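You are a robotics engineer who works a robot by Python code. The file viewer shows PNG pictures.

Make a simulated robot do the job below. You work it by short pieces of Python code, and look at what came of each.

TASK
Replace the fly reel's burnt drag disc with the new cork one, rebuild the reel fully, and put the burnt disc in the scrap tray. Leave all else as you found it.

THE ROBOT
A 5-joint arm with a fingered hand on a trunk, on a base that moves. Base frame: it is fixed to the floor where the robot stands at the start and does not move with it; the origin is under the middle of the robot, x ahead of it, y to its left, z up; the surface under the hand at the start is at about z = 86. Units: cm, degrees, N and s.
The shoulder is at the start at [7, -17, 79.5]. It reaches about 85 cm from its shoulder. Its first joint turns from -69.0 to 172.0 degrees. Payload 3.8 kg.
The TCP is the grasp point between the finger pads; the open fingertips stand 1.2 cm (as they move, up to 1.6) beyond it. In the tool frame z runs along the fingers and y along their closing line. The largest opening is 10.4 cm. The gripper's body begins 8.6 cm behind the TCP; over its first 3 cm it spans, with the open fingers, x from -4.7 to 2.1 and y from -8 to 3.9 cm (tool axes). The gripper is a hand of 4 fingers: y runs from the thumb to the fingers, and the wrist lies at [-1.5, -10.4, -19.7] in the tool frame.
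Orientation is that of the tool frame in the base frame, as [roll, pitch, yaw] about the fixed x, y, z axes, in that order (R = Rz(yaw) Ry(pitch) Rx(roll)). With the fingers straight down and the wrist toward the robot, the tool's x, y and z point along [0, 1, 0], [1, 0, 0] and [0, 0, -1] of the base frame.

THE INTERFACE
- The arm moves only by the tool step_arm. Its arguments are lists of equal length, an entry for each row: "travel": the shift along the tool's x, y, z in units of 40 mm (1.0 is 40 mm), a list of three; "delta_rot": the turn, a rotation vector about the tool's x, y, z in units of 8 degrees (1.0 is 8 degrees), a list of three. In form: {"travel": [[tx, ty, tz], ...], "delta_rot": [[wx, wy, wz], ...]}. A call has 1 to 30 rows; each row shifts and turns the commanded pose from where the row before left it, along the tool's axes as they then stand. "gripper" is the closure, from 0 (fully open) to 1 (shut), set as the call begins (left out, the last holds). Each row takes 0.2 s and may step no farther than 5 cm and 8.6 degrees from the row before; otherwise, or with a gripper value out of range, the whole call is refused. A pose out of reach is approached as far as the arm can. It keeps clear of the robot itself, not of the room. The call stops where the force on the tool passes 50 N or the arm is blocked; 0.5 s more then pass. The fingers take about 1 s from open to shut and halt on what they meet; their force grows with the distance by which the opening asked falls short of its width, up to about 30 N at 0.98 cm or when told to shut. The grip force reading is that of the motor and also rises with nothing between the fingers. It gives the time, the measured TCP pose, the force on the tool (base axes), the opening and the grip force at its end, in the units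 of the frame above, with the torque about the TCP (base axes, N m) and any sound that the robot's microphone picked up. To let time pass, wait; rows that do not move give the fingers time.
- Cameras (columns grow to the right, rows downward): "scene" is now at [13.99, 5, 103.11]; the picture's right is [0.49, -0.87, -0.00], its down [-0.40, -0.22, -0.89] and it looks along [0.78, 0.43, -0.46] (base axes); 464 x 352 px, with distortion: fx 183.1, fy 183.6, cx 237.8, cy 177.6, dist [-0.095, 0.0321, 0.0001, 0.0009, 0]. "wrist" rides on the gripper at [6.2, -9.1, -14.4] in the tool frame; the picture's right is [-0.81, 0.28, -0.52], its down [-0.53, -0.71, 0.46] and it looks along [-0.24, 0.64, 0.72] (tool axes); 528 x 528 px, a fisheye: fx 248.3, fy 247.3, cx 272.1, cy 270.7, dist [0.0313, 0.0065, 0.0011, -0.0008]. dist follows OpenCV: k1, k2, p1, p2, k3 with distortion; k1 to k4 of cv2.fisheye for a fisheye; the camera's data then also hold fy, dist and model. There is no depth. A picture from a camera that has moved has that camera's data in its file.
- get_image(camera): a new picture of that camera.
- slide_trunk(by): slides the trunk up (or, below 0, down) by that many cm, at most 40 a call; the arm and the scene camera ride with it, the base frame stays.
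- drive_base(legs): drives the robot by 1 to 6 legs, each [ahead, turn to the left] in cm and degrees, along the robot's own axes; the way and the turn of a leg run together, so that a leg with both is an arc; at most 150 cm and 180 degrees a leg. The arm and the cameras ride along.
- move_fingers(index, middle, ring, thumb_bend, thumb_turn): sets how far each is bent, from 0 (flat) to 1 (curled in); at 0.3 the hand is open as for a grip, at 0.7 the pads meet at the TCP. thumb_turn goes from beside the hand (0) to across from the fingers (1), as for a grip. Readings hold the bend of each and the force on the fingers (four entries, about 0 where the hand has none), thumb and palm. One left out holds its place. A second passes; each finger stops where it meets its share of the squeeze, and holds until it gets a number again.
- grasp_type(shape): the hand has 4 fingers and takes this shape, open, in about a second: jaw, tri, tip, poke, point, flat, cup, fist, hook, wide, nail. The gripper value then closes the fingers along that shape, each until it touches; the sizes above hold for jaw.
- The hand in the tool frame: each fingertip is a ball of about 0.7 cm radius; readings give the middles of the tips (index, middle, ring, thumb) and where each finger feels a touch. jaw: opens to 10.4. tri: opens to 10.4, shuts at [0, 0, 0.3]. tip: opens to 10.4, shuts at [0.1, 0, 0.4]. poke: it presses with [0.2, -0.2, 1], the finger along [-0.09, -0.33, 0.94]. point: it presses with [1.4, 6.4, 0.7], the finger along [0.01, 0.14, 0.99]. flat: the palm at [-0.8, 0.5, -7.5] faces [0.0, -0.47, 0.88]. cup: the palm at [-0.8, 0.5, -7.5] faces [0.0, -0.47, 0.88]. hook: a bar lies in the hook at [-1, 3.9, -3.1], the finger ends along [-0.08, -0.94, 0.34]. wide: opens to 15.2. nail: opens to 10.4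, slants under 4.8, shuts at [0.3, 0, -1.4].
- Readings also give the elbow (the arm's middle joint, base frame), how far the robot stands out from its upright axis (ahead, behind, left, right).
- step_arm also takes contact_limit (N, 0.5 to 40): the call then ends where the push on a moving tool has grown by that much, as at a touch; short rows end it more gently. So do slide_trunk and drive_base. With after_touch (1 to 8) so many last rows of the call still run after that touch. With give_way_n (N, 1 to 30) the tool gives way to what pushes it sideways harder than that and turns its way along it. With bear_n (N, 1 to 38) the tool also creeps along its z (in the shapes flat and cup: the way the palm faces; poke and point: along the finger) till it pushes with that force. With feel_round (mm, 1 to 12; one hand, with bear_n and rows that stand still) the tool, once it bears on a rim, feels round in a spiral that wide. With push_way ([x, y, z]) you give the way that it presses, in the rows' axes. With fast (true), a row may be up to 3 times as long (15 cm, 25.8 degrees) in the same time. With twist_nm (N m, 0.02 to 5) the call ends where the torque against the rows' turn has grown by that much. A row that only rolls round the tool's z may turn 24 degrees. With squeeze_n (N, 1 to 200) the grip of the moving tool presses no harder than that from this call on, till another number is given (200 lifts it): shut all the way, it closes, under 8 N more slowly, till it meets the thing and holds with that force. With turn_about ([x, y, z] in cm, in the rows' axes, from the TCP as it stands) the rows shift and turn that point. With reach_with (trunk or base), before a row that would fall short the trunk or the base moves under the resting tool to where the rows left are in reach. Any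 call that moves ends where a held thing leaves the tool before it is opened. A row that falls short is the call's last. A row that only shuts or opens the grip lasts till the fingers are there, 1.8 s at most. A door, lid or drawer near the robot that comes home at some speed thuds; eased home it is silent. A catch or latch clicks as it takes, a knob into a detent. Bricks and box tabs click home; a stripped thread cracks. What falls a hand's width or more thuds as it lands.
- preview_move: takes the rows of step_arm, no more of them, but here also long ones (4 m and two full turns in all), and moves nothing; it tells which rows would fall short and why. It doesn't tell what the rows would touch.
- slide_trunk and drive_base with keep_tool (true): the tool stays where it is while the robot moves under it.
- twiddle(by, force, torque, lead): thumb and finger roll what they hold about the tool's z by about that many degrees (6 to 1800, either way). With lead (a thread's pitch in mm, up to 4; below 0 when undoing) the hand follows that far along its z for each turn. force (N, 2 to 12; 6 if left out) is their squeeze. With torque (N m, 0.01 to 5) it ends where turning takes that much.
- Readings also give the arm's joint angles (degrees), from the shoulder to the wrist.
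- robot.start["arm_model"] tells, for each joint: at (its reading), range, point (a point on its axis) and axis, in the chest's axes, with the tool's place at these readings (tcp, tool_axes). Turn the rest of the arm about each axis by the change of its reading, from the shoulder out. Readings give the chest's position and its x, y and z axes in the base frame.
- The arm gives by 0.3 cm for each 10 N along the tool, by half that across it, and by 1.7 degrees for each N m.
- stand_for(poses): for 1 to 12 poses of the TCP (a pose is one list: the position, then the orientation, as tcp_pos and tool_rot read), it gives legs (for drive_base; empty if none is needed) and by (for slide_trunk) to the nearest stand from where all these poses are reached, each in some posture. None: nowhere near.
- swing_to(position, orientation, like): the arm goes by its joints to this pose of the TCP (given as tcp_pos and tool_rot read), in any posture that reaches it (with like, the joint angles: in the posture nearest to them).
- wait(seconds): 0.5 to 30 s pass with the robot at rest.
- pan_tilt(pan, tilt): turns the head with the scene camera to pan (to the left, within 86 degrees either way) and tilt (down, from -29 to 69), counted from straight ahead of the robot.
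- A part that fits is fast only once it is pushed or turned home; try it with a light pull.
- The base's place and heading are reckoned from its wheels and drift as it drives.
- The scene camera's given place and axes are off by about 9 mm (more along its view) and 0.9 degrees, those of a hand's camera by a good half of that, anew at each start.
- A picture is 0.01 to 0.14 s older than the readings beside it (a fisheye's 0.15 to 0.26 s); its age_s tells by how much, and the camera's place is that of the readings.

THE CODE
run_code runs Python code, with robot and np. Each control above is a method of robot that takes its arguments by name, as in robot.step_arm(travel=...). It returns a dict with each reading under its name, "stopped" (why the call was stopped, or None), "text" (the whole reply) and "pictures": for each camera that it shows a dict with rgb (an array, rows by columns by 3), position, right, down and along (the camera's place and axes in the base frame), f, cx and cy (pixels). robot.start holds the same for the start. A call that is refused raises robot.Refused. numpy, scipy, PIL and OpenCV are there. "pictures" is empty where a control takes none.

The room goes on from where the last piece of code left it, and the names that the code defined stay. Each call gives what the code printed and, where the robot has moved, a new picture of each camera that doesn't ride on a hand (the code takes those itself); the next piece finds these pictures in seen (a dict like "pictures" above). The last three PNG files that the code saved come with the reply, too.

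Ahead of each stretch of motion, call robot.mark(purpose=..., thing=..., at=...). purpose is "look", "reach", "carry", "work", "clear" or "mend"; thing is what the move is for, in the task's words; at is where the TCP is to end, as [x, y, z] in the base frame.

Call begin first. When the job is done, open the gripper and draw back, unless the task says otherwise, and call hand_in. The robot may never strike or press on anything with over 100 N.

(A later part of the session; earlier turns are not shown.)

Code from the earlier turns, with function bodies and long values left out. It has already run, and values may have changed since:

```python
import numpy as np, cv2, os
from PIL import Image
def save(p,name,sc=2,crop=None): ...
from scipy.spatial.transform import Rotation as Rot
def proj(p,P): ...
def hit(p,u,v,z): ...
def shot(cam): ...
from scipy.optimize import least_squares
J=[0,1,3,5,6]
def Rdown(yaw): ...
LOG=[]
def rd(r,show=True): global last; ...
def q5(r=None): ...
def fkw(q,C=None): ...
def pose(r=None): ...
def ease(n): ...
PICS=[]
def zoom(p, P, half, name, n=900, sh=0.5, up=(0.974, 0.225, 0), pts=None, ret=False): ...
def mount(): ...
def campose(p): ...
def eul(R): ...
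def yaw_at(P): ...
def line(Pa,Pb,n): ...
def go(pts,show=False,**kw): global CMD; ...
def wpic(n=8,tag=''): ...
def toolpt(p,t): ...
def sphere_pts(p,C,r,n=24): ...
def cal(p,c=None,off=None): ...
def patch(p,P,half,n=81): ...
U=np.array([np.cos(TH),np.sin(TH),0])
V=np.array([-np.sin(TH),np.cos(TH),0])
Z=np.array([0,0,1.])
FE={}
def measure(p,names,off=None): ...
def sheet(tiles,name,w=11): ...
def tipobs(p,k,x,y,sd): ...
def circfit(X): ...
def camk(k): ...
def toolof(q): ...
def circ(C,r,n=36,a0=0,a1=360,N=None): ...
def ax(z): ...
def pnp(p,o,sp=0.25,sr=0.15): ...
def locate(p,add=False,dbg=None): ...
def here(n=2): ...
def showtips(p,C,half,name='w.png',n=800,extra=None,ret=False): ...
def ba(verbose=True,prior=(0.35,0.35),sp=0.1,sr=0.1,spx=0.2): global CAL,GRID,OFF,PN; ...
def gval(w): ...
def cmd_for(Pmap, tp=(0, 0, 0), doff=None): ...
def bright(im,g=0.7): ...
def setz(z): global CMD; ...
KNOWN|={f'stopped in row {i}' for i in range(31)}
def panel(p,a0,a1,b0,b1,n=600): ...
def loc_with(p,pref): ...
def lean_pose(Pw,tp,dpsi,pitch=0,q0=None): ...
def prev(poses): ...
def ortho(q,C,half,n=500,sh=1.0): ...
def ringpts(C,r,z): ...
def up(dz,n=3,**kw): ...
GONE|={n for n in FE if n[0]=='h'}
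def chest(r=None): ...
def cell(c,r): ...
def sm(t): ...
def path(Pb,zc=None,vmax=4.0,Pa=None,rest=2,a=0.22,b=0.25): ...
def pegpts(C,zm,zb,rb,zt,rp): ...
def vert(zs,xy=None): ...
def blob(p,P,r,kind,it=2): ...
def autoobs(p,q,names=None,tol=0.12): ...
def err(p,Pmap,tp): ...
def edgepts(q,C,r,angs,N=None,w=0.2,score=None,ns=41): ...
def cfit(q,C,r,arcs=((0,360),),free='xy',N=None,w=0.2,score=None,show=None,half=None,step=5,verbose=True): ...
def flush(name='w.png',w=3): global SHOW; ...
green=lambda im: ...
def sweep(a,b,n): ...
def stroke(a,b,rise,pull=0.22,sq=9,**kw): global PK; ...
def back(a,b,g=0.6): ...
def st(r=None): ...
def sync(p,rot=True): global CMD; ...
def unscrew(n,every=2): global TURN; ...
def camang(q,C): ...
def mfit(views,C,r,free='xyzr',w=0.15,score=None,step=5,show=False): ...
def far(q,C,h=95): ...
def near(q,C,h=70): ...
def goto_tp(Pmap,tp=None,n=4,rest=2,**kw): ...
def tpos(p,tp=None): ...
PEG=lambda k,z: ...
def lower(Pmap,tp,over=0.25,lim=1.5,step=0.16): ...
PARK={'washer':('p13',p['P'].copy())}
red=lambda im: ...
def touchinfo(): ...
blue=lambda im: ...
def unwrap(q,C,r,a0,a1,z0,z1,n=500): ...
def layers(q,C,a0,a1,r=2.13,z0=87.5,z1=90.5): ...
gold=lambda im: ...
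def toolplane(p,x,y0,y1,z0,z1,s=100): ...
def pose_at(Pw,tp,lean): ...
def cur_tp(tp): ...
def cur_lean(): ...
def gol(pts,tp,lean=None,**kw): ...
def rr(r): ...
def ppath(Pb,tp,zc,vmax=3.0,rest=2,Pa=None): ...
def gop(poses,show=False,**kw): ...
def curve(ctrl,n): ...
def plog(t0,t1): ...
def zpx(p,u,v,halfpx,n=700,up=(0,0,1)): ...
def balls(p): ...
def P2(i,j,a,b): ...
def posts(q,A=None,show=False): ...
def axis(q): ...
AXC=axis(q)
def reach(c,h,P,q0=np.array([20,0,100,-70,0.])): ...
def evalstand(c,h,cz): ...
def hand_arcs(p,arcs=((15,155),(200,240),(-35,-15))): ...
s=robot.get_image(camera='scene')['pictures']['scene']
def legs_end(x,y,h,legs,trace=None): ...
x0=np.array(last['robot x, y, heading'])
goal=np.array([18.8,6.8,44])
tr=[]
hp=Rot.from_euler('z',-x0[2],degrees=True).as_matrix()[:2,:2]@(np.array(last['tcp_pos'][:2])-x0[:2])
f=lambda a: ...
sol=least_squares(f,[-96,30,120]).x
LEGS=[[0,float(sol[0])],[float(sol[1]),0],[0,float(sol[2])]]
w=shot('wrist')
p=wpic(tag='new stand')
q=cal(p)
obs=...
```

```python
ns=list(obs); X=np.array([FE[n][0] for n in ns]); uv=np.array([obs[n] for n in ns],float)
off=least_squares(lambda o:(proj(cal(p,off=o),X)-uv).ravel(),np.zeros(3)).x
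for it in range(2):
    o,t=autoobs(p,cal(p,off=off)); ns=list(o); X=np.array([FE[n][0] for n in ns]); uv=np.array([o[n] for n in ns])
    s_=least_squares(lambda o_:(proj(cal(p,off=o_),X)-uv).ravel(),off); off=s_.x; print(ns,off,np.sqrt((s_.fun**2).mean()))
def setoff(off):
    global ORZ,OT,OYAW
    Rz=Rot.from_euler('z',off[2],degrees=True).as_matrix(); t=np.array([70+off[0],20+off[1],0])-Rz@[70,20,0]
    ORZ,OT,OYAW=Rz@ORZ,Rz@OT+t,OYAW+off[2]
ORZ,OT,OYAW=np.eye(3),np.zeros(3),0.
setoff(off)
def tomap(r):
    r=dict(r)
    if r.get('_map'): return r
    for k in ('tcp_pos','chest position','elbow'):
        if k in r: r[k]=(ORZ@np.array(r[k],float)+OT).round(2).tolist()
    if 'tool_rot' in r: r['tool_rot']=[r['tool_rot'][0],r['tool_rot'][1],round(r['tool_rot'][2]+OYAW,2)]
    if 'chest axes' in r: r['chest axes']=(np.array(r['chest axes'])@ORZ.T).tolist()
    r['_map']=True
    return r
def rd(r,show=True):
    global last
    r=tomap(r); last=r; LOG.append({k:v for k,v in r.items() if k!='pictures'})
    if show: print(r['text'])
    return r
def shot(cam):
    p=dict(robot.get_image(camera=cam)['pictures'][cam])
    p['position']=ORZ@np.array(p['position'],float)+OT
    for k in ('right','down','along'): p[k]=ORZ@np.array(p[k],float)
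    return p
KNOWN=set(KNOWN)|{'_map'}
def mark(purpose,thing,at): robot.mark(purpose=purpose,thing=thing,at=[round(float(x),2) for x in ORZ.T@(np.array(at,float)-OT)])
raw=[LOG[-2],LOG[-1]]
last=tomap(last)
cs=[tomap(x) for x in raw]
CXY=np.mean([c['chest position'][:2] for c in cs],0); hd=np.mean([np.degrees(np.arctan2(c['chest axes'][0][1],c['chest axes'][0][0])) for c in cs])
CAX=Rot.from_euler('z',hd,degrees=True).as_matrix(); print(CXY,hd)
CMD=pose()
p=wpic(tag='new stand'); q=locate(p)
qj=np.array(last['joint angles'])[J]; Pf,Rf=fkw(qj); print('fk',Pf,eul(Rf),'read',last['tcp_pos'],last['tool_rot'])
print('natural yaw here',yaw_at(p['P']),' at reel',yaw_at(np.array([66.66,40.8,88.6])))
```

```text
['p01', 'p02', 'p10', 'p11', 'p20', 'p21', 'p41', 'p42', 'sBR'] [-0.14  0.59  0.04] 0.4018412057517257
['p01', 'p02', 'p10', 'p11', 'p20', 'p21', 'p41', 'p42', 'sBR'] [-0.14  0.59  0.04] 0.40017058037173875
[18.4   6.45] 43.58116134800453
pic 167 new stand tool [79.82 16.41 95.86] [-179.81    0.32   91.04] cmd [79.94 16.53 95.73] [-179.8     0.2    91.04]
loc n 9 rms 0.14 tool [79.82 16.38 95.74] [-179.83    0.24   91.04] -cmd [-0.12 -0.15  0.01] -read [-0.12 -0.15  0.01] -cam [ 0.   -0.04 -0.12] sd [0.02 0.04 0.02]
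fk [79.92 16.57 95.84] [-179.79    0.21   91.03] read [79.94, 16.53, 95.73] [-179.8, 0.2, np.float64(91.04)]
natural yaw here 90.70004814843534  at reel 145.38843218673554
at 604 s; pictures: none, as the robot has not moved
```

```python
LEAN=2.5; sync(p)
NG=np.array([0.2,-0.04,-0.70])
mark('reach','top cork disc',[66.7,40.7,88.5])
Pa=cur_tp(NG); Pb=np.r_[AXC[:2],94.7]
pts=ppath(Pb,NG,zc=96.6,vmax=3.2,rest=2)
r=gol(pts,NG,lean=list(np.minimum(np.linspace(0.5,5,len(pts)),LEAN)),gripper=0.612,squeeze_n=3); rr(r)
p=wpic(tag='cork hover'); q=locate(p,dbg='b.png'); print('tp',tpos(p,NG))
SHOW=[]
m,n,L=posts(q,show=True); print(m,np.degrees(np.arctan2(n[1],n[0])),L); axis(q)
C,_,_=cfit(q,np.r_[AXC[:2],89.65],2.1,arcs=((20,150),(-150,-20)),free='xy',score=red,w=0.3,show=True)
flush('c.png'); save(bright(p['rgb']),'a.png',2)
```

```text
607.5 [66.98, 41.02, 93.97] [0.5, -0.5, 0.7] [0.16, 0.22, -0.1] [0.03, 0.01, -0.03] op 4.03 gf 0.0 [0.0, 0.1, 0.0, 0.1, 0.0, 0.0] [0.2, 2.73, -1.38] [0.1, -2.85, -1.44] None [0.64, 0.93, 0.95, 0.43, 1.0]
pic 168 cork hover tool [66.91 41.04 94.05] [180.    -2.45 142.32] cmd [66.84 40.77 93.99] [-180.     -2.5   142.26]
loc n 8 rms 0.09 tool [66.96 40.87 93.95] [179.93  -2.44 142.28] -cmd [ 0.12  0.11 -0.04] -read [-0.02 -0.15 -0.02] -cam [ 0.05 -0.17 -0.1 ] sd [0.02 0.02 0.01]
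tp [66.8  40.94 94.66]
[61.46 39.66 91.5 ] 12.48488680919531 4.156909676413888
axis [66.69 40.75  0.  ] L 4.16
circle [66.56 40.85 89.65] r 2.100 tilt [0. 0.] inl 34/52 rms 0.024
at 607 s; pictures: scene, b.png, c.png, a.png
```

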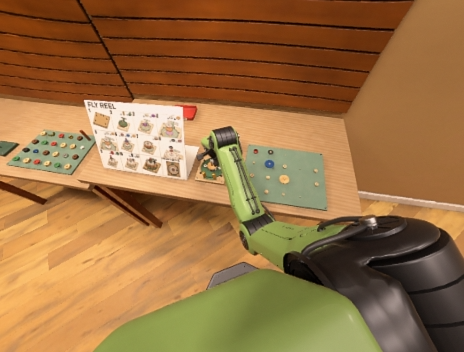

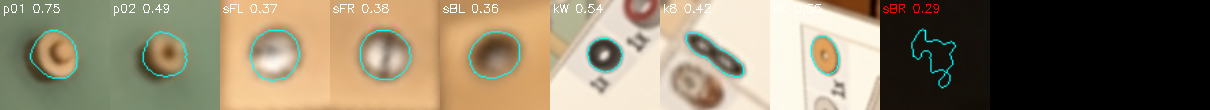

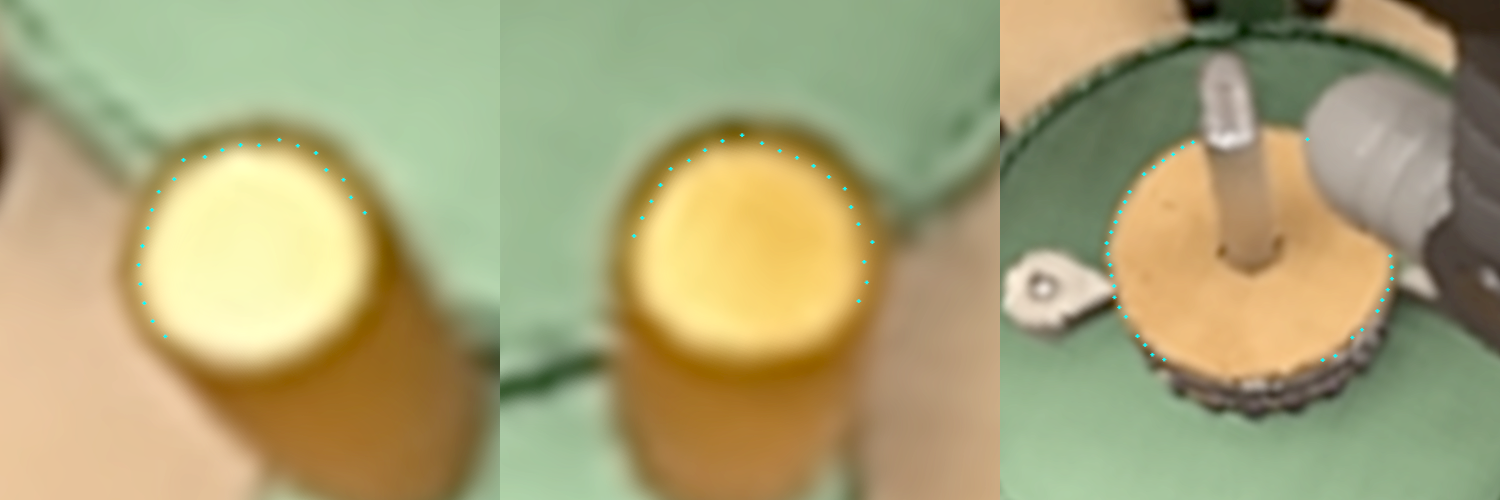

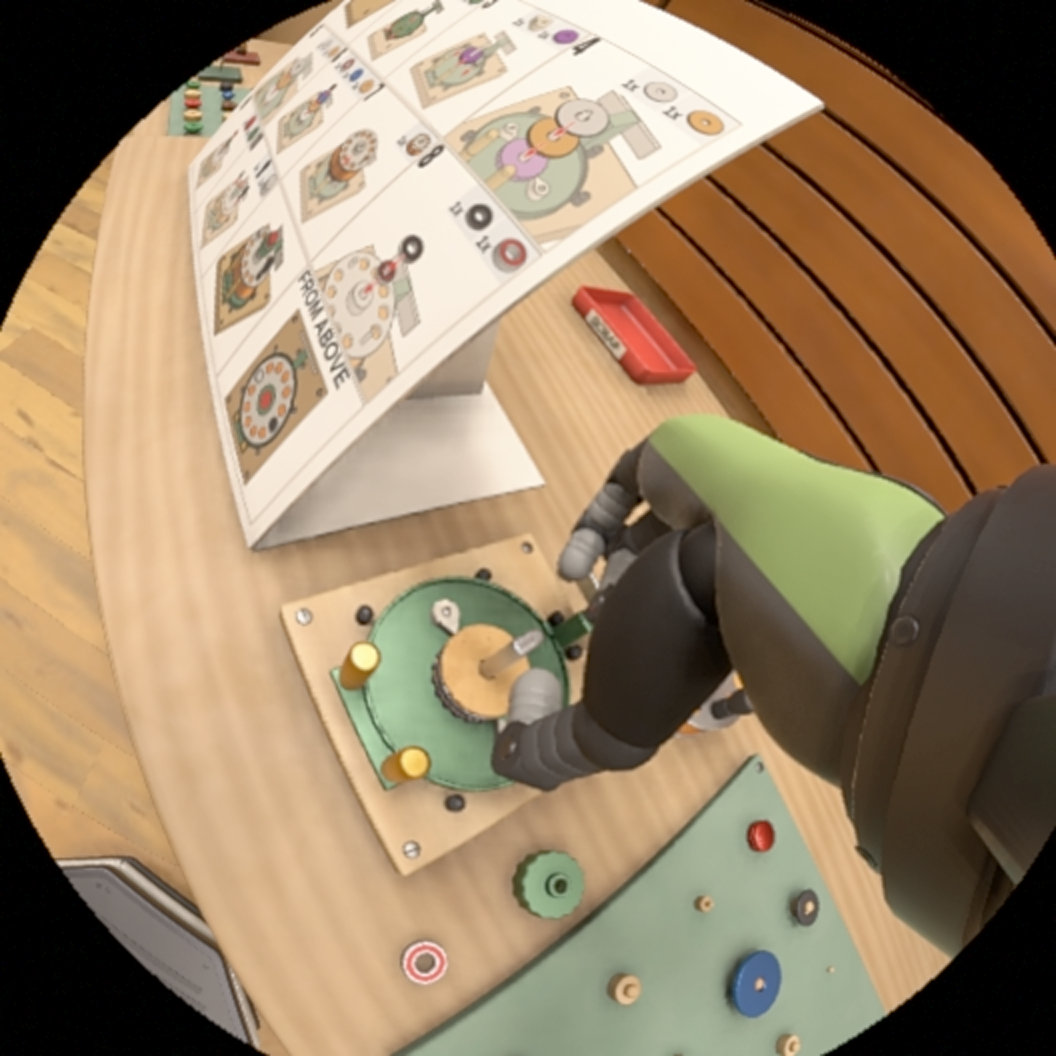

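```python
qa,qb=PICS[162]['q'],PICS[168]['q']; SHOW=[]
C,r_=mfit([(qa,((45,150),)),(qb,((20,110),(-100,-60),(-25,-5)))],np.r_[AXC[:2],89.65],2.1,free='xyz',score=red,show=True)
C,r_=mfit([(qa,((45,150),)),(qb,((20,110),(-100,-60),(-25,-5)))],C,2.1,free='xyzr',score=red)
for sg in (1,-1):
    a=np.radians(180-21*sg); Cp=np.r_[(AXC+5.69*(np.cos(a)*U+np.sin(a)*V))[:2],91.5]
    mfit([far(qa,Cp,110),far(qb,Cp,110),far(PICS[155]['q'],Cp,110)],Cp,0.48,free='xyzr',score=lambda im: im[...,0]-im[...,2]*0.5-im[...,1]*0.3,step=10)
flush('a.png')
ims=[]
for qq in (qa,qb,PICS[155]['q']):
    pts=np.vstack([circ(np.r_[66.66,40.84,z],0.42,16) for z in (89.65,92.6)]+[[np.r_[66.66,40.84,94.0]]])
    ims.append(bright(zoom(qq,[66.66,40.84,91.6],2.2,None,500,up=(0,0,1),pts=pts,ret=True)[0]))
Image.fromarray(np.hstack(ims)).save('b.png')
Image.fromarray(layers(qb,np.array([66.62,40.84,0]),130,250,r=2.1)).save('c.png')
```

```text
mfit [66.72 40.9  89.41] r 2.100 inl 46/46 rms 0.022
mfit [66.72 40.9  89.42] r 2.090 inl 46/46 rms 0.022
mfit [61.03 41.72 91.25] r 0.516 inl 66/66 rms 0.021
mfit [61.97 37.63 91.3 ] r 0.493 inl 62/66 rms 0.018
at 607 s; pictures: a.png, b.png, c.png
```

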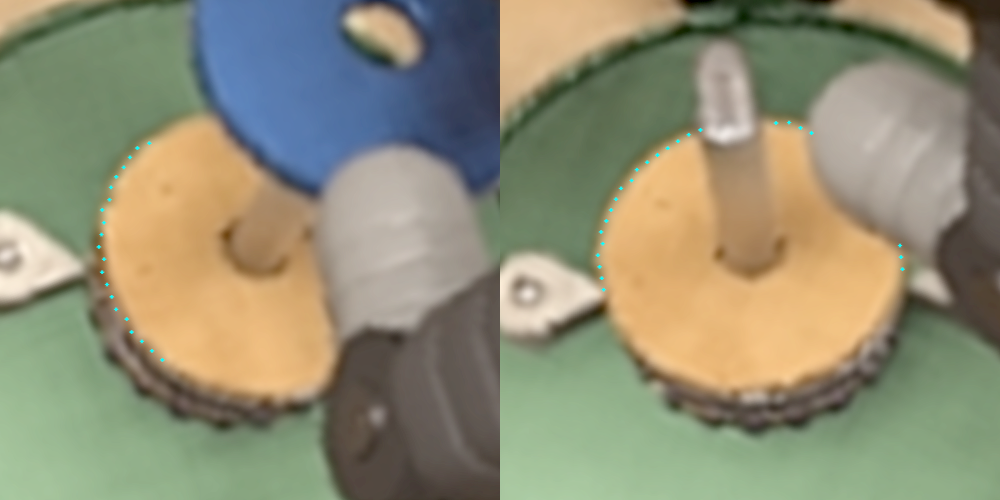

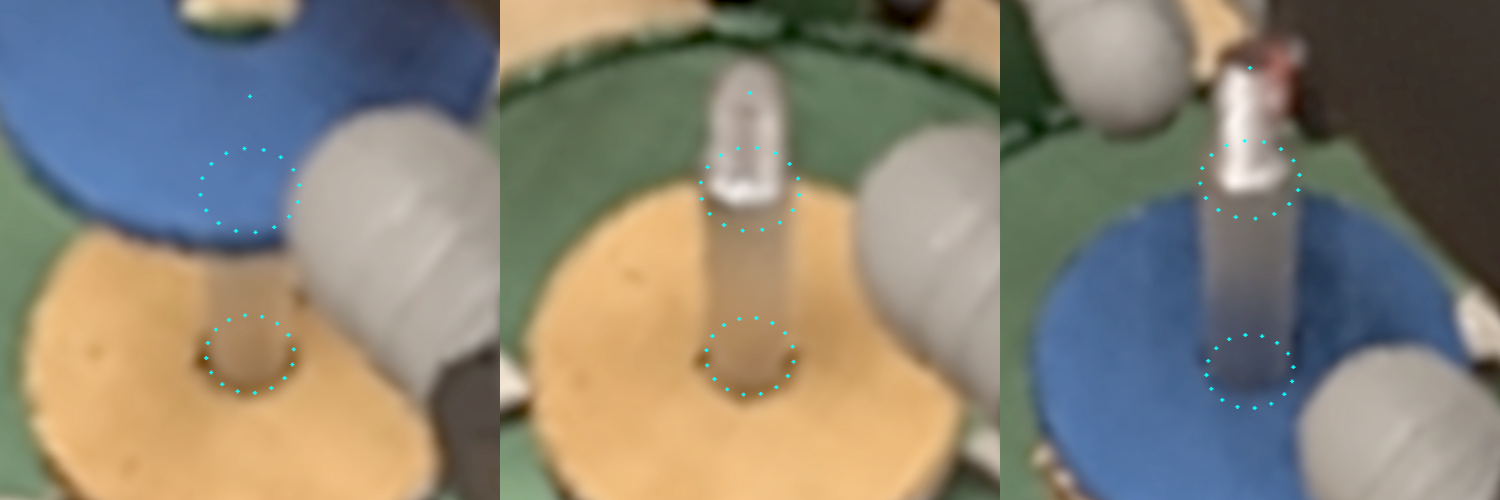

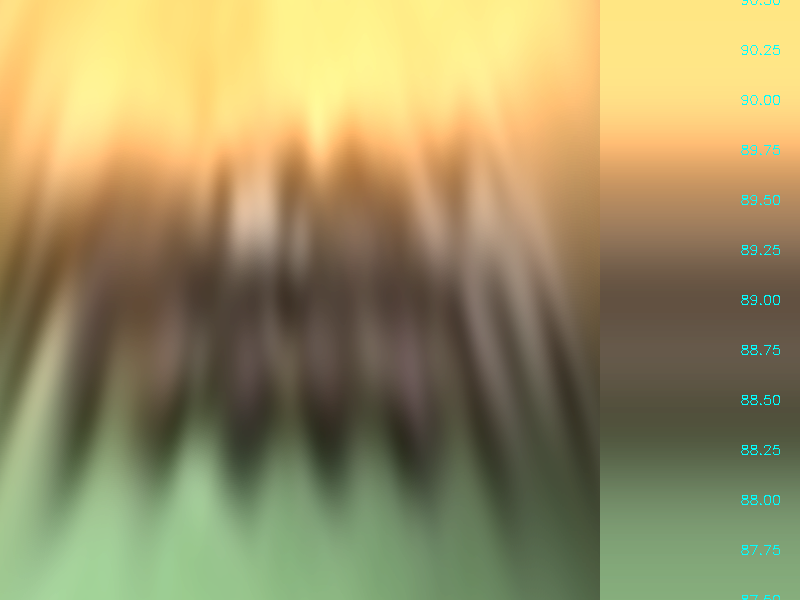

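```python
def balls(p,A=None):
    A=AXC if A is None else A
    D=p['R'][:,1]*[1,1,0]; D/=np.linalg.norm(D); E=np.cross(Z,D)
    s=''
    for k in (0,3): 
        b=p['P']+p['R']@np.array(p['r']['fingertips'][k]); s+=' ball d,e,z %.2f %.2f %.2f |'%((b-A)@D,(b-A)@E,b[2])
    t=tpos(p,NG); print(s,'tp d,e,z %.2f %.2f %.2f'%((t-A)@D,(t-A)@E,t[2]))
sync(p); AXC=np.array([66.65,40.85,0])
Pa=cur_tp(NG); Pb=np.r_[AXC[:2],90.0]
r=gol(curve([Pa,np.r_[Pb[:2],Pa[2]-0.5],Pb],7)+[Pb]*2,NG); rr(r)
p=wpic(tag='above cork'); q=locate(p); balls(p); axis(q)
SHOW=[]
C,_,_=cfit(q,np.r_[AXC[:2],89.62],2.1,arcs=((-40,-12),(12,35),(75,120)),free='xy',score=red,w=0.3,show=True,half=4.5); flush('a.png')
```

```text
609.4 [66.94, 41.12, 89.27] [0.1, 0.0, -0.3] [0.25, -0.08, 0.07] [0.01, 0.0, 0.01] op 4.03 gf 0.1 [0.0, 0.5, 0.0, 0.0, 0.1, 0.0] [0.2, 2.73, -1.38] [0.1, -2.85, -1.44] [None, [-0.31, 0.02, -3.12], None, None] [0.64, 0.93, 0.95, 0.43, 1.0]
pic 169 above cork tool [66.84 41.05 89.52] [-179.82   -2.57  141.77] cmd [66.81 40.78 89.29] [-180.     -2.5   141.51]
loc n 7 rms 0.10 tool [66.83 41.03 89.3 ] [-179.91   -2.57  141.82] -cmd [0.03 0.26 0.01] -read [-0.11 -0.09  0.03] -cam [-0.01 -0.01 -0.22] sd [0.02 0.02 0.01]
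 ball d,e,z 2.99 0.11 90.68 | ball d,e,z -2.59 0.00 90.75 | tp d,e,z 0.22 0.14 90.01
axis [66.68 40.75  0.  ] L 4.15
circle [66.61 40.84 89.62] r 2.100 tilt [0. 0.] inl 12/20 rms 0.024
at 609 s; pictures: scene, a.png
```

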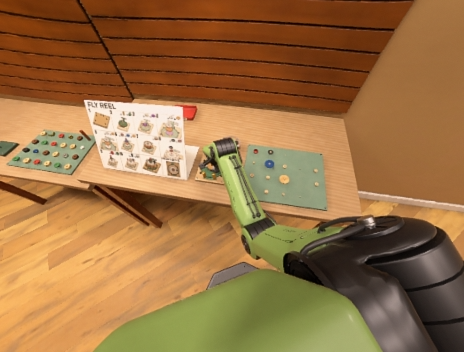

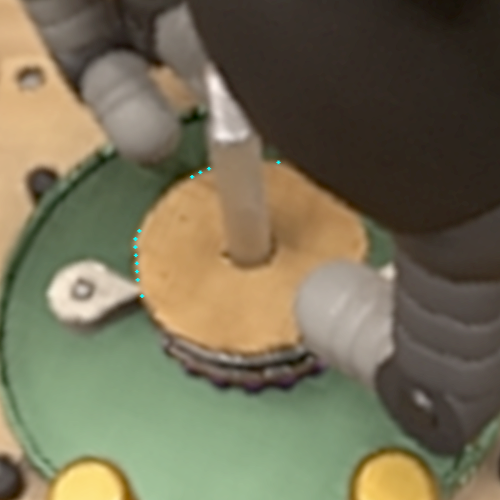

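```python
sync(p); AXC=np.array([66.64,40.84,0])
Pa=cur_tp(NG); Pb=np.r_[AXC[:2],89.12]
r=gol([np.r_[Pb[:2],Pa[2]-0.03]]+curve([np.r_[Pb[:2],Pa[2]-0.03],Pb],4)+[Pb]*2,NG); rr(r)
p=wpic(tag='at cork'); q=locate(p); balls(p); axis(q)
zoom(q,np.r_[AXC[:2],89.5],4,'a.png',700)
```

```text
610.9 [66.61, 40.6, 88.6] [-0.4, 0.4, -0.8] [0.05, 0.25, 0.44] [-0.02, 0.0, 0.0] op 4.03 gf 0.1 [0.1, 0.0, 0.0, 0.1, 0.0, 0.1] [0.2, 2.73, -1.38] [0.1, -2.85, -1.44] None [0.64, 0.93, 0.95, 0.43, 1.0]
pic 170 at cork tool [66.75 40.67 88.49] [-179.96   -2.51  141.16] cmd [66.8  40.77 88.41] [-180.     -2.5   141.36]
loc n 7 rms 0.09 tool [66.76 40.67 88.48] [-180.     -2.53  141.29] -cmd [-0.04 -0.1   0.07] -read [ 0.15  0.07 -0.12] -cam [ 0.01 -0.01 -0.01] sd [0.02 0.02 0.01]
 ball d,e,z 2.67 -0.06 89.87 | ball d,e,z -2.91 -0.16 89.92 | tp d,e,z -0.10 -0.03 89.19
axis [66.68 40.75  0.  ] L 4.13
at 611 s; pictures: scene, a.png
```

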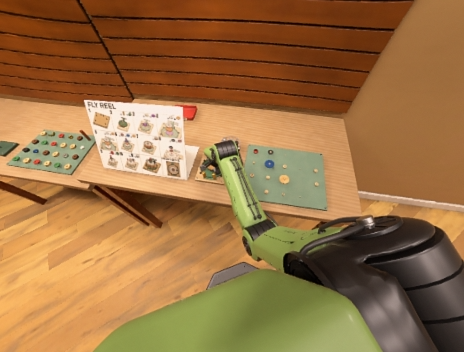

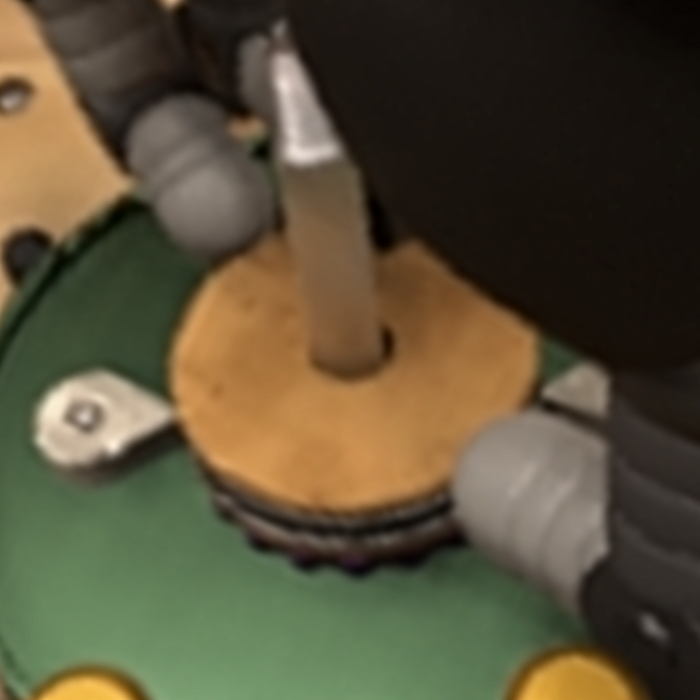

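```python
sync(p)
mark('work','top cork disc',[66.8,40.75,88.5])
Pb=np.r_[AXC[:2],89.14]
r=gol([Pb+[0,0,0.012*i] for i in range(0,6)],NG,gripper=0.695,squeeze_n=3); rr(r)
r=gol([cur_tp(NG)]*2,NG); rr(r)
p=wpic(tag='cork pinched'); q=locate(p); balls(p); axis(q)
zoom(q,np.r_[AXC[:2],89.5],3.5,'a.png',700)
```

```text
612.8 [66.77, 40.86, 88.48] [1.3, 1.8, 2.0] None [0.01, 0.0, 0.0] op 3.15 gf 2.4 [0.7, 0.0, 0.1, 0.0, 0.0, 0.1] [0.25, 2.19, -1.34] [0.21, -2.29, -1.52] [[-0.08, 1.77, -0.81], None, None, None] [0.7, 0.97, 0.99, 0.5, 1.0]
613.7 [66.75, 40.82, 88.46] [0.1, -0.1, 0.4] [0.78, 0.81, 0.9] [-0.01, 0.01, 0.01] op 3.18 gf 1.1 [0.0, 0.0, 0.0, 0.1, 0.0, 0.1] [0.21, 2.36, -1.43] [0.21, -2.29, -1.52] None [0.7, 0.94, 0.96, 0.5, 1.0]
pic 171 cork pinched tool [66.67 40.73 88.49] [-179.75   -2.55  141.21] cmd [66.8  40.77 88.49] [-180.     -2.5   141.37]
loc n 7 rms 0.09 tool [66.82 40.77 88.49] [-179.92   -2.57  141.33] -cmd [0.02 0.   0.  ] -read [ 0.07 -0.05  0.03] -cam [ 0.15  0.04 -0.  ] sd [0.02 0.02 0.01]
 ball d,e,z 2.42 -0.04 89.93 | ball d,e,z -2.23 -0.05 90.02 | tp d,e,z 0.02 -0.02 89.20
axis [66.52 40.59  0.  ] L 4.14
at 614 s; pictures: scene, a.png
```

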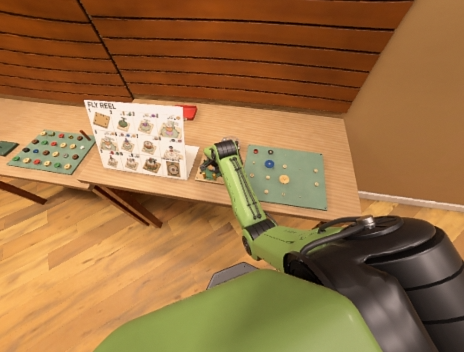

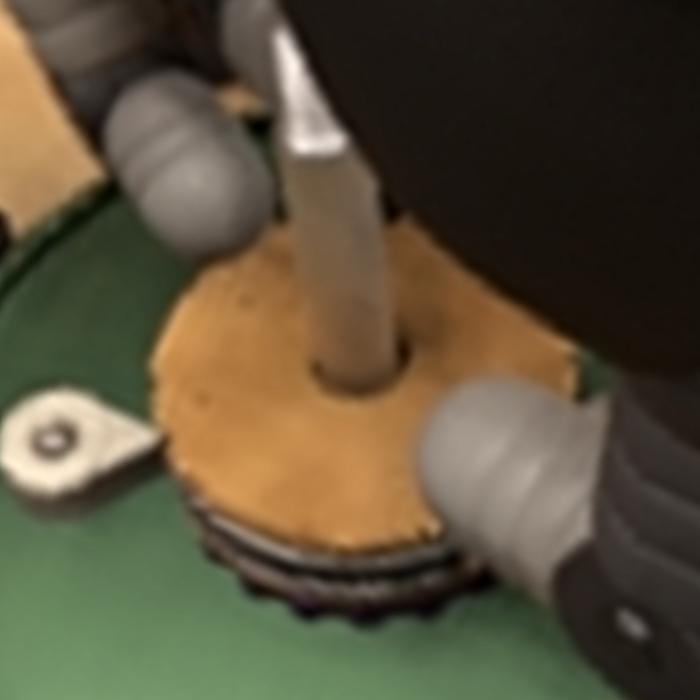

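```python
POFF=np.array([-0.04,0.09,0])
def axis2(q):
    m,n,L=posts(q); A=m+5.31*(0.5*n+0.5*U)+np.array([0.05,-0.06,0])+POFF; A[2]=0
    print('axis',A.round(2),'L %.2f'%L); return A
AXC=axis2(q); balls(p); sync(p)
Pa=cur_tp(NG); Pb=np.r_[AXC[:2],89.14]-0.04*CMD[1][:,1]
r=gol(curve([Pa,np.r_[Pa[:2],Pb[2]],Pb],4)+[Pb]*2,NG); rr(r)
r=gol([cur_tp(NG)]*2,NG); rr(r)
p=wpic(tag='cork pinched 2'); q=locate(p); AXC=axis2(q); balls(p)
zoom(q,np.r_[AXC[:2],89.5],3.5,'a.png',700)
```

```text
axis [66.48 40.68  0.  ] L 4.14
 ball d,e,z 2.65 -0.07 89.93 | ball d,e,z -2.00 -0.07 90.02 | tp d,e,z 0.25 -0.04 89.20
617.7 [66.55, 40.68, 88.57] [0.1, 0.5, 2.7] [0.71, 0.16, 3.48] [-0.01, 0.02, -0.03] op 3.1 gf 0.8 [0.4, 0.1, 0.0, 0.0, 0.1, 0.1] [0.25, 2.15, -1.36] [0.13, -2.3, -1.52] [[0.6, 1.88, -0.72], None, None, None] [0.7, 0.95, 0.97, 0.5, 1.0]
618.4 [66.5, 40.63, 88.6] [0.3, -0.6, 4.0] None [0.0, 0.03, 0.01] op 3.18 gf 0.4 [0.0, 0.1, 0.0, 0.1, 0.0, 0.1] [0.23, 2.29, -1.36] [0.13, -2.3, -1.52] None [0.7, 0.94, 0.96, 0.5, 1.0]
pic 172 cork pinched 2 tool [66.54 40.72 88.64] [179.48  -2.47 141.39] cmd [66.61 40.57 88.43] [-180.     -2.5   141.41]
loc n 7 rms 0.08 tool [66.6  40.61 88.49] [179.46  -2.46 141.41] -cmd [-0.01  0.04  0.06] -read [ 0.1  -0.02 -0.11] -cam [ 0.06 -0.11 -0.14] sd [0.02 0.02 0.01]
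axis [66.46 40.68  0.  ] L 4.15
 ball d,e,z 2.30 0.02 89.89 | ball d,e,z -2.29 -0.09 90.00 | tp d,e,z -0.02 0.02 89.20
at 618 s; pictures: scene, a.png
```

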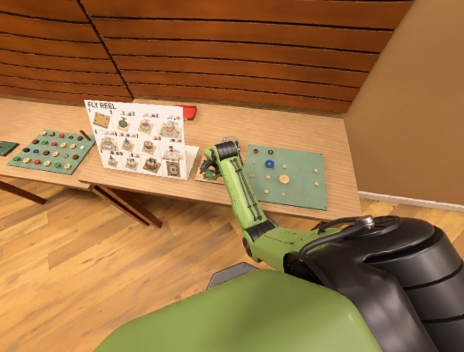

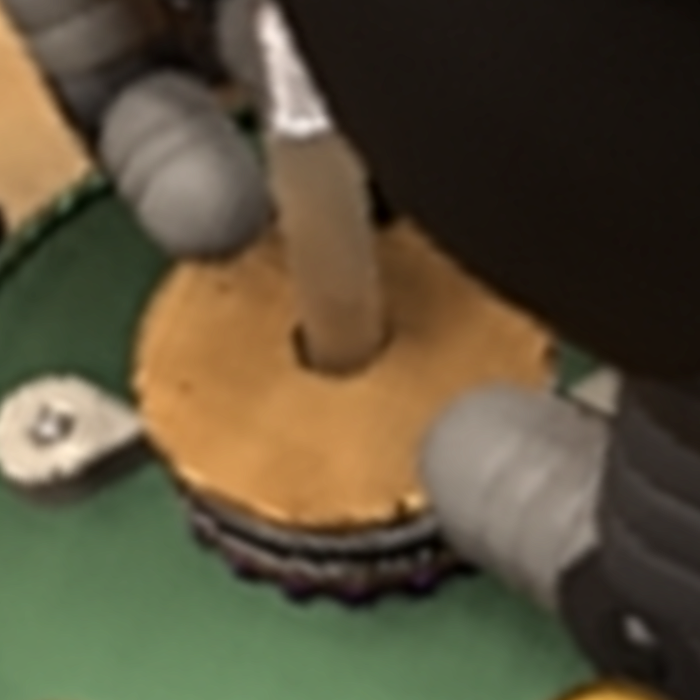

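```python
sync(p)
mark('carry','top cork disc',[66.6,40.6,89.8])
Pa=cur_tp(NG); Pb=np.r_[AXC[:2],90.6]
r=gol(curve([Pa,Pb],7)+[Pb]*2,NG); rr(r); print(r['stopped'])
p=wpic(tag='cork lifting'); q=locate(p); AXC=axis2(q); balls(p)
zoom(q,np.r_[AXC[:2],90],3.5,'a.png',700)
```

```text
620.3 [66.42, 40.62, 89.89] [0.0, -1.0, 0.0] [0.16, -0.94, 0.23] [0.03, 0.01, 0.03] op 2.99 gf 0.5 [1.7, 0.2, 0.0, 0.0, 0.8, 0.1] [0.19, 2.12, -1.45] [0.14, -2.41, -1.37] [[0.1, 1.86, -0.81], None, None, [0.01, -1.92, -0.92]] [0.71, 0.94, 0.96, 0.5, 1.0]
None
pic 173 cork lifting tool [66.59 40.67 89.81] [-179.98   -2.76  141.49] cmd [66.62 40.61 89.89] [-180.     -2.5   141.69]
loc n 7 rms 0.09 tool [66.53 40.68 89.79] [179.9   -2.82 141.45] -cmd [-0.09  0.07 -0.1 ] -read [ 0.11  0.06 -0.1 ] -cam [-0.05  0.01 -0.02] sd [0.02 0.02 0.01]
axis [66.48 40.78  0.  ] L 4.15
 ball d,e,z 2.07 0.02 91.25 | ball d,e,z -2.46 -0.03 91.16 | tp d,e,z -0.09 0.06 90.50
at 620 s; pictures: scene, a.png
```

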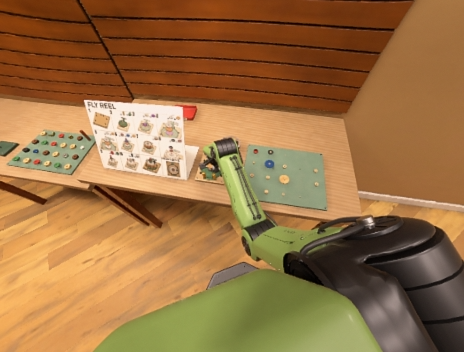

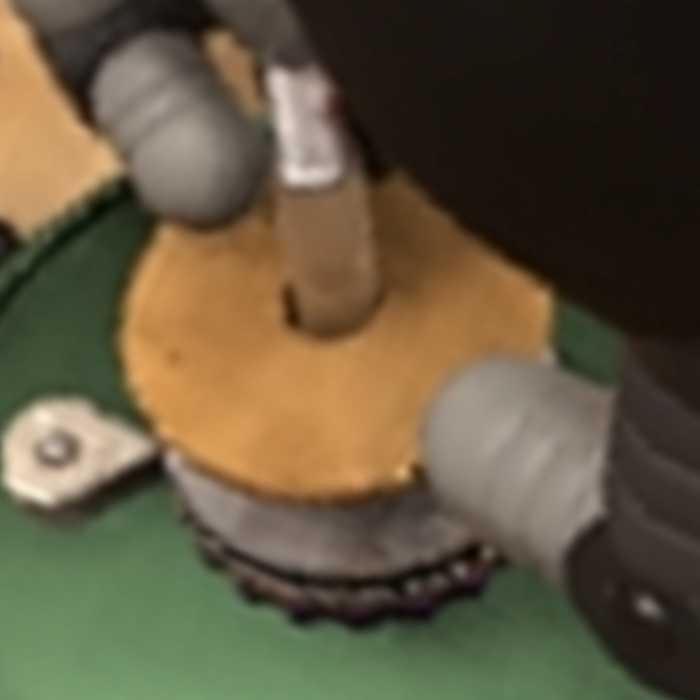

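```python
sync(p)
mark('carry','top cork disc',[66.5,40.6,94.2])
Pa=cur_tp(NG); Pb=np.r_[(Pa-0.07*CMD[1][:,1]-0.05*CMD[1][:,0])[:2],94.9]
r=gol(curve([Pa,np.r_[Pb[:2],Pa[2]+0.3],Pb],10)+[Pb]*2,NG,contact_limit=2.2); rr(r); print(r['stopped'])
p=wpic(tag='cork lifted'); q=locate(p); AXC=axis2(q); balls(p)
SHOW=[]
C,r_,N=cfit(q,tpos(p,[0.2,0.15,-0.75]),2.1,arcs=hand_arcs(p),free='xy',score=red,w=0.35,show=True,half=4)
print('cork in tool',(p['R'].T@(C-p['P'])).round(2))
C,r_,N=cfit(q,C,2.1,arcs=hand_arcs(p),free='xyzt',score=red,w=0.2,show=True)
print('cork in tool',(p['R'].T@(C-p['P'])).round(2)); flush('a.png')
```

```text
623.0 [66.44, 40.57, 94.2] [-0.4, -0.4, -0.8] [-0.2, -0.24, 0.53] [-0.02, -0.04, -0.01] op 3.07 gf 0.8 [1.0, 0.1, 0.0, 0.1, 0.1, 0.0] [0.19, 2.16, -1.42] [0.06, -2.36, -1.48] [[0.1, 2.08, -0.77], None, None, None] [0.7, 0.94, 0.96, 0.5, 1.0]
None
pic 174 cork lifted tool [66.54 40.71 94.21] [-179.92   -2.34  142.86] cmd [66.53 40.6  94.19] [-180.     -2.5   142.55]
loc n 8 rms 0.09 tool [66.52 40.58 94.12] [-179.96   -2.27  142.89] -cmd [-0.02 -0.02 -0.07] -read [ 0.08  0.01 -0.08] -cam [-0.03 -0.14 -0.09] sd [0.02 0.02 0.01]
axis [66.5  40.78  0.  ] L 4.15
 ball d,e,z 2.01 -0.01 95.55 | ball d,e,z -2.51 -0.14 95.61 | tp d,e,z -0.19 0.03 94.83
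circle [66.36 41.   94.88] r 2.100 tilt [0. 0.] inl 29/40 rms 0.021
cork in tool [ 0.41  0.25 -0.74]
circle [66.47 41.05 94.72] r 2.100 tilt [-1.   0.5] inl 30/40 rms 0.020
cork in tool [ 0.35  0.35 -0.58]
at 623 s; pictures: scene, a.png
```

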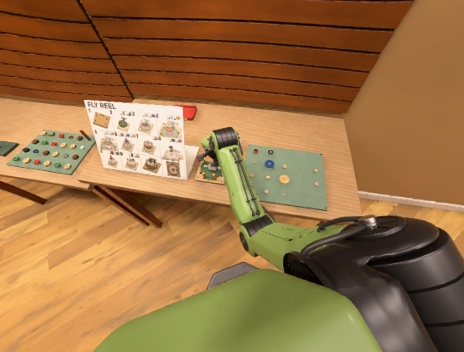

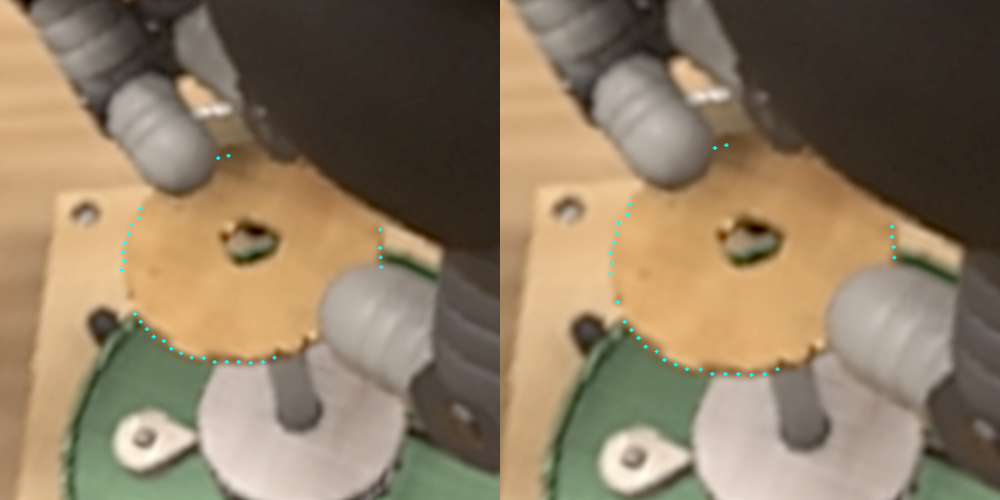

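```python
sync(p); HP=np.array([0.39,0.28,-0.58])
Pb=PEG('p01',88.7)
mark('carry','top cork disc',[69.5,23.2,87.25])
pts=ppath(Pb,HP,zc=94.9,vmax=2.2,rest=2)
r=gol(pts,HP); rr(r); print(r['stopped'])
p=wpic(tag='cork over p01'); q=locate(p); print('tp',tpos(p,HP),'peg',PEG('p01',88.2))
SHOW=[]
C,r_,N=cfit(q,tpos(p,[0.39,0.28,-0.72]),2.1,arcs=hand_arcs(p),free='xy',score=red,w=0.3,show=True)
print('cork',(p['R'].T@(C-p['P'])).round(2))
flush('a.png')
```

```text
626.5 [69.26, 23.12, 88.25] [0.0, -0.2, 0.0] [-0.12, 0.27, 0.31] [0.03, 0.0, 0.01] op 3.07 gf 0.5 [1.0, 0.0, 0.1, 0.1, 0.1, 0.0] [0.19, 2.16, -1.42] [0.06, -2.36, -1.48] [[0.13, 2.13, -0.88], None, None, None] [0.7, 0.94, 0.96, 0.5, 1.0]
None
pic 175 cork over p01 tool [69.43 23.17 88.24] [-179.96   -2.53  115.4 ] cmd [69.39 23.19 88.1 ] [-180.     -2.5   115.65]
loc n 5 rms 0.08 tool [69.35 22.98 88.24] [-179.83   -2.48  115.35] -cmd [-0.04 -0.22  0.14] -read [ 0.09 -0.14 -0.01] -cam [-0.08 -0.19  0.  ] sd [0.03 0.02 0.01]
tp [69.45 23.43 88.84] peg [69.48 23.64 88.2 ]
circle [69.45 23.4  88.98] r 2.100 tilt [0. 0.] inl 30/40 rms 0.028
cork [ 0.37  0.27 -0.72]
at 627 s; pictures: scene, a.png
```

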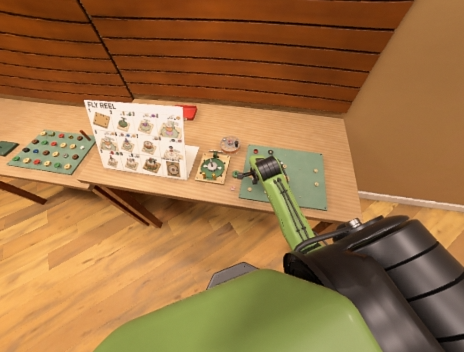

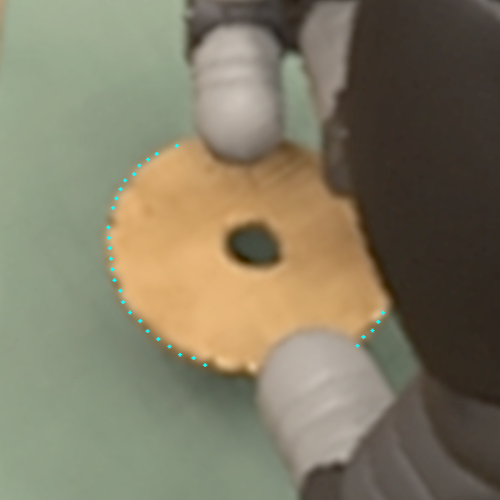

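```python
def place_on_peg(p,HP,key,score,rad=2.1,tag=''):
    sync(p); Pa=cur_tp(HP); Pb=PEG(key,88.32)
    r=gol([np.r_[Pb[:2],Pa[2]-0.1],np.r_[Pb[:2],(Pa[2]+Pb[2])/2-0.1],Pb,Pb,Pb],HP); rr(r)
    p=wpic(tag=tag+' at pin'); q=locate(p); t=tpos(p,HP); e=t-PEG(key,t[2]); print('tp',t,'err',e)
    if np.linalg.norm(e)>0.3: return p,False
    sync(p); Pa=cur_tp(HP); Pb=PEG(key,87.74)
    xy=Pa[:2]+0.8*(Pb-Pa)[:2]
    pts=[np.r_[xy,z] for z in np.linspace(Pa[2]-0.02,Pb[2],5)]
    r=gol(pts+[pts[-1]]*2,HP,contact_limit=1.5); rr(r); print(r['stopped'])
    p=wpic(tag=tag+' on peg'); q=locate(p); print('tp',tpos(p,HP))
    C,r_,N=cfit(q,tpos(p,HP+[0,0,-0.14]),rad,arcs=hand_arcs(p),free='xy',score=score,w=0.25,show=True)
    print('disc',(p['R'].T@(C-p['P'])).round(2))
    return p,True
HP=np.array([0.37,0.27,-0.58])
p,ok=place_on_peg(p,HP,'p01',red,tag='cork'); flush('a.png')
```

```text
627.6 [69.5, 23.32, 87.69] [0.6, -0.3, 0.6] [0.12, -0.19, 0.47] [0.0, -0.01, 0.03] op 3.07 gf 0.5 [0.8, 0.1, 0.0, 0.0, 0.1, 0.0] [0.19, 2.16, -1.42] [0.06, -2.36, -1.48] [[0.07, 2.07, -0.79], None, None, None] [0.7, 0.94, 0.96, 0.5, 1.0]
pic 176 cork at pin tool [69.36 23.36 87.61] [-179.84   -2.58  115.83] cmd [69.39 23.22 87.72] [-180.     -2.5   115.81]
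loc n 5 rms 0.11 tool [69.44 23.36 87.73] [-179.77   -2.56  115.86] -cmd [0.04 0.14 0.01] -read [-0.06  0.04  0.04] -cam [0.07 0.   0.13] sd [0.03 0.02 0.01]
tp [69.53 23.79 88.33] err [0.05 0.15 0.  ]
629.4 [69.45, 23.32, 87.18] [-0.7, 0.7, 1.3] [0.15, 0.22, -0.02] [0.02, -0.01, -0.01] op 2.99 gf 0.2 [2.1, 0.0, 0.0, 0.0, 0.6, 0.1] [0.19, 2.16, -1.42] [0.06, -2.36, -1.48] [[0.06, 2.12, -0.81], None, None, [0.0, -1.73, -1.0]] [0.7, 0.94, 0.96, 0.5, 1.0]
None
pic 177 cork on peg tool [69.55 23.35 87.21] [179.7   -2.45 116.05] cmd [69.4  23.24 87.14] [-180.     -2.5   116.02]
loc n 5 rms 0.10 tool [69.46 23.11 87.1 ] [179.75  -2.42 116.21] -cmd [ 0.06 -0.14 -0.04] -read [ 0.01 -0.21 -0.08] -cam [-0.09 -0.25 -0.11] sd [0.03 0.02 0.01]
tp [69.55 23.53 87.7 ]
circle [69.59 23.63 87.84] r 2.100 tilt [0. 0.] inl 29/40 rms 0.022
disc [ 0.44  0.36 -0.72]
at 629 s; pictures: scene, a.png
```

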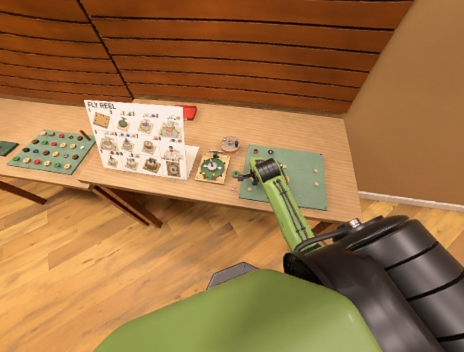

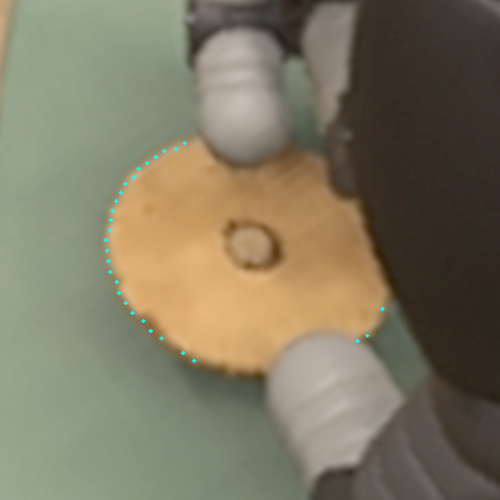

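```python
def release_and_return(p,HP,ztp,g=0.612,side=0.15):
    """open, rise, cross to the reel and sink round the spindle to ztp"""
    sync(p); Pa=cur_tp(NG)
    r=gol([Pa]*2,NG,gripper=0.56,squeeze_n=10); rr(r)
    E=Rdown(yaw_at(np.r_[AXC[:2],89]))[:,0]
    Pb=np.r_[(AXC-side*E)[:2],ztp]; Pm=np.r_[Pb[:2],94.6]
    a=curve([Pa,Pa+[0,0,7.5],Pa+[0,0,8.5],Pm+[0,0,2.2],Pm+[0,0,2.0],Pm],200)
    a=np.vstack([a,np.linspace(Pm,Pb,40)[1:]]); s=np.r_[0,np.cumsum(np.linalg.norm(np.diff(a,axis=0),axis=1))]
    n=19; x=np.arange(1,n+1)/n; ss=(0.9*sm(x)+0.1*x)*s[-1]
    pts=[np.array([np.interp(v_,s,a[:,i]) for i in range(3)]) for v_ in ss]
    r=gol(pts[:3],NG) if False else None
    r=gol(pts+[Pb]*2,NG); rr(r)
    return r
GONE.add('p01'); PARK['cork']=('p01',p['P'].copy())
mark('reach','steel drag washer',[66.6,40.65,88.25])
r=release_and_return(p,HP,89.75)
p=wpic(tag='above steel'); q=locate(p); AXC=axis2(q); balls(p)
SHOW=[]
grey=lambda im: im[...,0]+im[...,2]-2*im[...,1]
C,_,_=cfit(q,np.r_[AXC[:2],89.3],2.1,arcs=((-40,-12),(12,35),(70,120)),free='xy',score=grey,w=0.3,show=True,half=4.5); flush('a.png')
```

```text
630.2 [69.42, 23.28, 87.16] [0.5, -0.3, -0.4] None [0.05, -0.02, 0.01] op 4.58 gf 0.1 [0.0, 0.0, 0.0, 0.0, 0.0, 0.0] [0.18, 2.94, -1.35] [0.13, -3.09, -1.49] None [0.61, 0.93, 0.95, 0.39, 1.0]
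634.5 [66.78, 40.61, 88.99] [-0.1, 0.0, 0.0] [0.32, -0.03, -0.46] [0.03, 0.0, -0.02] op 4.58 gf 0.2 [0.1, 0.1, 0.0, 0.0, 0.1, 0.0] [0.18, 2.94, -1.35] [0.13, -3.09, -1.49] None [0.61, 0.93, 0.95, 0.4, 1.0]
pic 178 above steel tool [66.75 40.66 88.98] [-179.59   -2.35  141.46] cmd [66.78 40.63 89.04] [-180.     -2.5   141.36]
loc n 6 rms 0.09 tool [66.76 40.62 89.03] [-179.7    -2.46  141.51] -cmd [-0.02 -0.01 -0.01] -read [-0.02  0.01  0.04] -cam [ 0.01 -0.04  0.05] sd [0.02 0.02 0.01]
axis [66.48 40.78  0.  ] L 4.14
 ball d,e,z 2.99 -0.20 90.37 | ball d,e,z -3.04 -0.26 90.54 | tp d,e,z 0.01 -0.15 89.74
circle [66.45 40.74 89.3 ] r 2.100 tilt [0. 0.] inl 17/21 rms 0.023
at 635 s; pictures: scene, a.png
```

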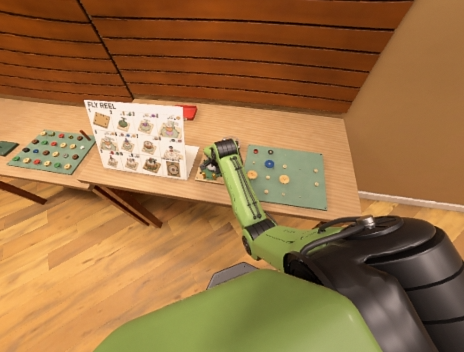

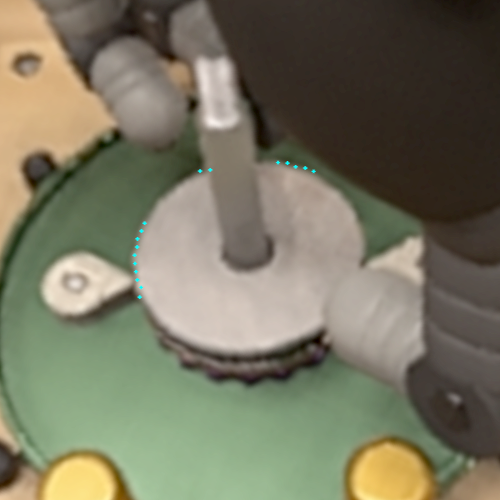

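```python
sync(p)
Pa=cur_tp(NG); E=CMD[1][:,0]; Pb=np.r_[(AXC-0.05*E)[:2],88.96]
r=gol(curve([Pa,np.r_[Pb[:2],Pa[2]-0.2],Pb],4)+[Pb]*2,NG,gripper=0.615,squeeze_n=3); rr(r)
p=wpic(tag='at steel'); q=locate(p); AXC=axis2(q); balls(p)
```

```text
635.9 [66.59, 40.76, 88.24] [0.2, 0.2, 0.8] [-0.1, -0.04, 0.12] [-0.03, -0.01, 0.0] op 4.12 gf 0.1 [0.0, 0.0, 0.1, 0.1, 0.1, 0.0] [0.06, 2.68, -1.39] [0.22, -2.81, -1.48] None [0.64, 0.93, 0.95, 0.43, 1.0]
pic 179 at steel tool [66.76 40.98 88.22] [179.68  -2.49 141.35] cmd [66.68 40.67 88.25] [-180.    -2.5  141.4]
loc n 6 rms 0.11 tool [66.65 40.84 88.17] [179.67  -2.58 141.44] -cmd [-0.02  0.16 -0.08] -read [ 0.06  0.08 -0.07] -cam [-0.11 -0.15 -0.05] sd [0.02 0.02 0.01]
axis [66.47 40.79  0.  ] L 4.14
 ball d,e,z 2.82 -0.11 89.58 | ball d,e,z -2.67 0.04 89.65 | tp d,e,z 0.11 0.06 88.88
at 636 s; pictures: scene
```

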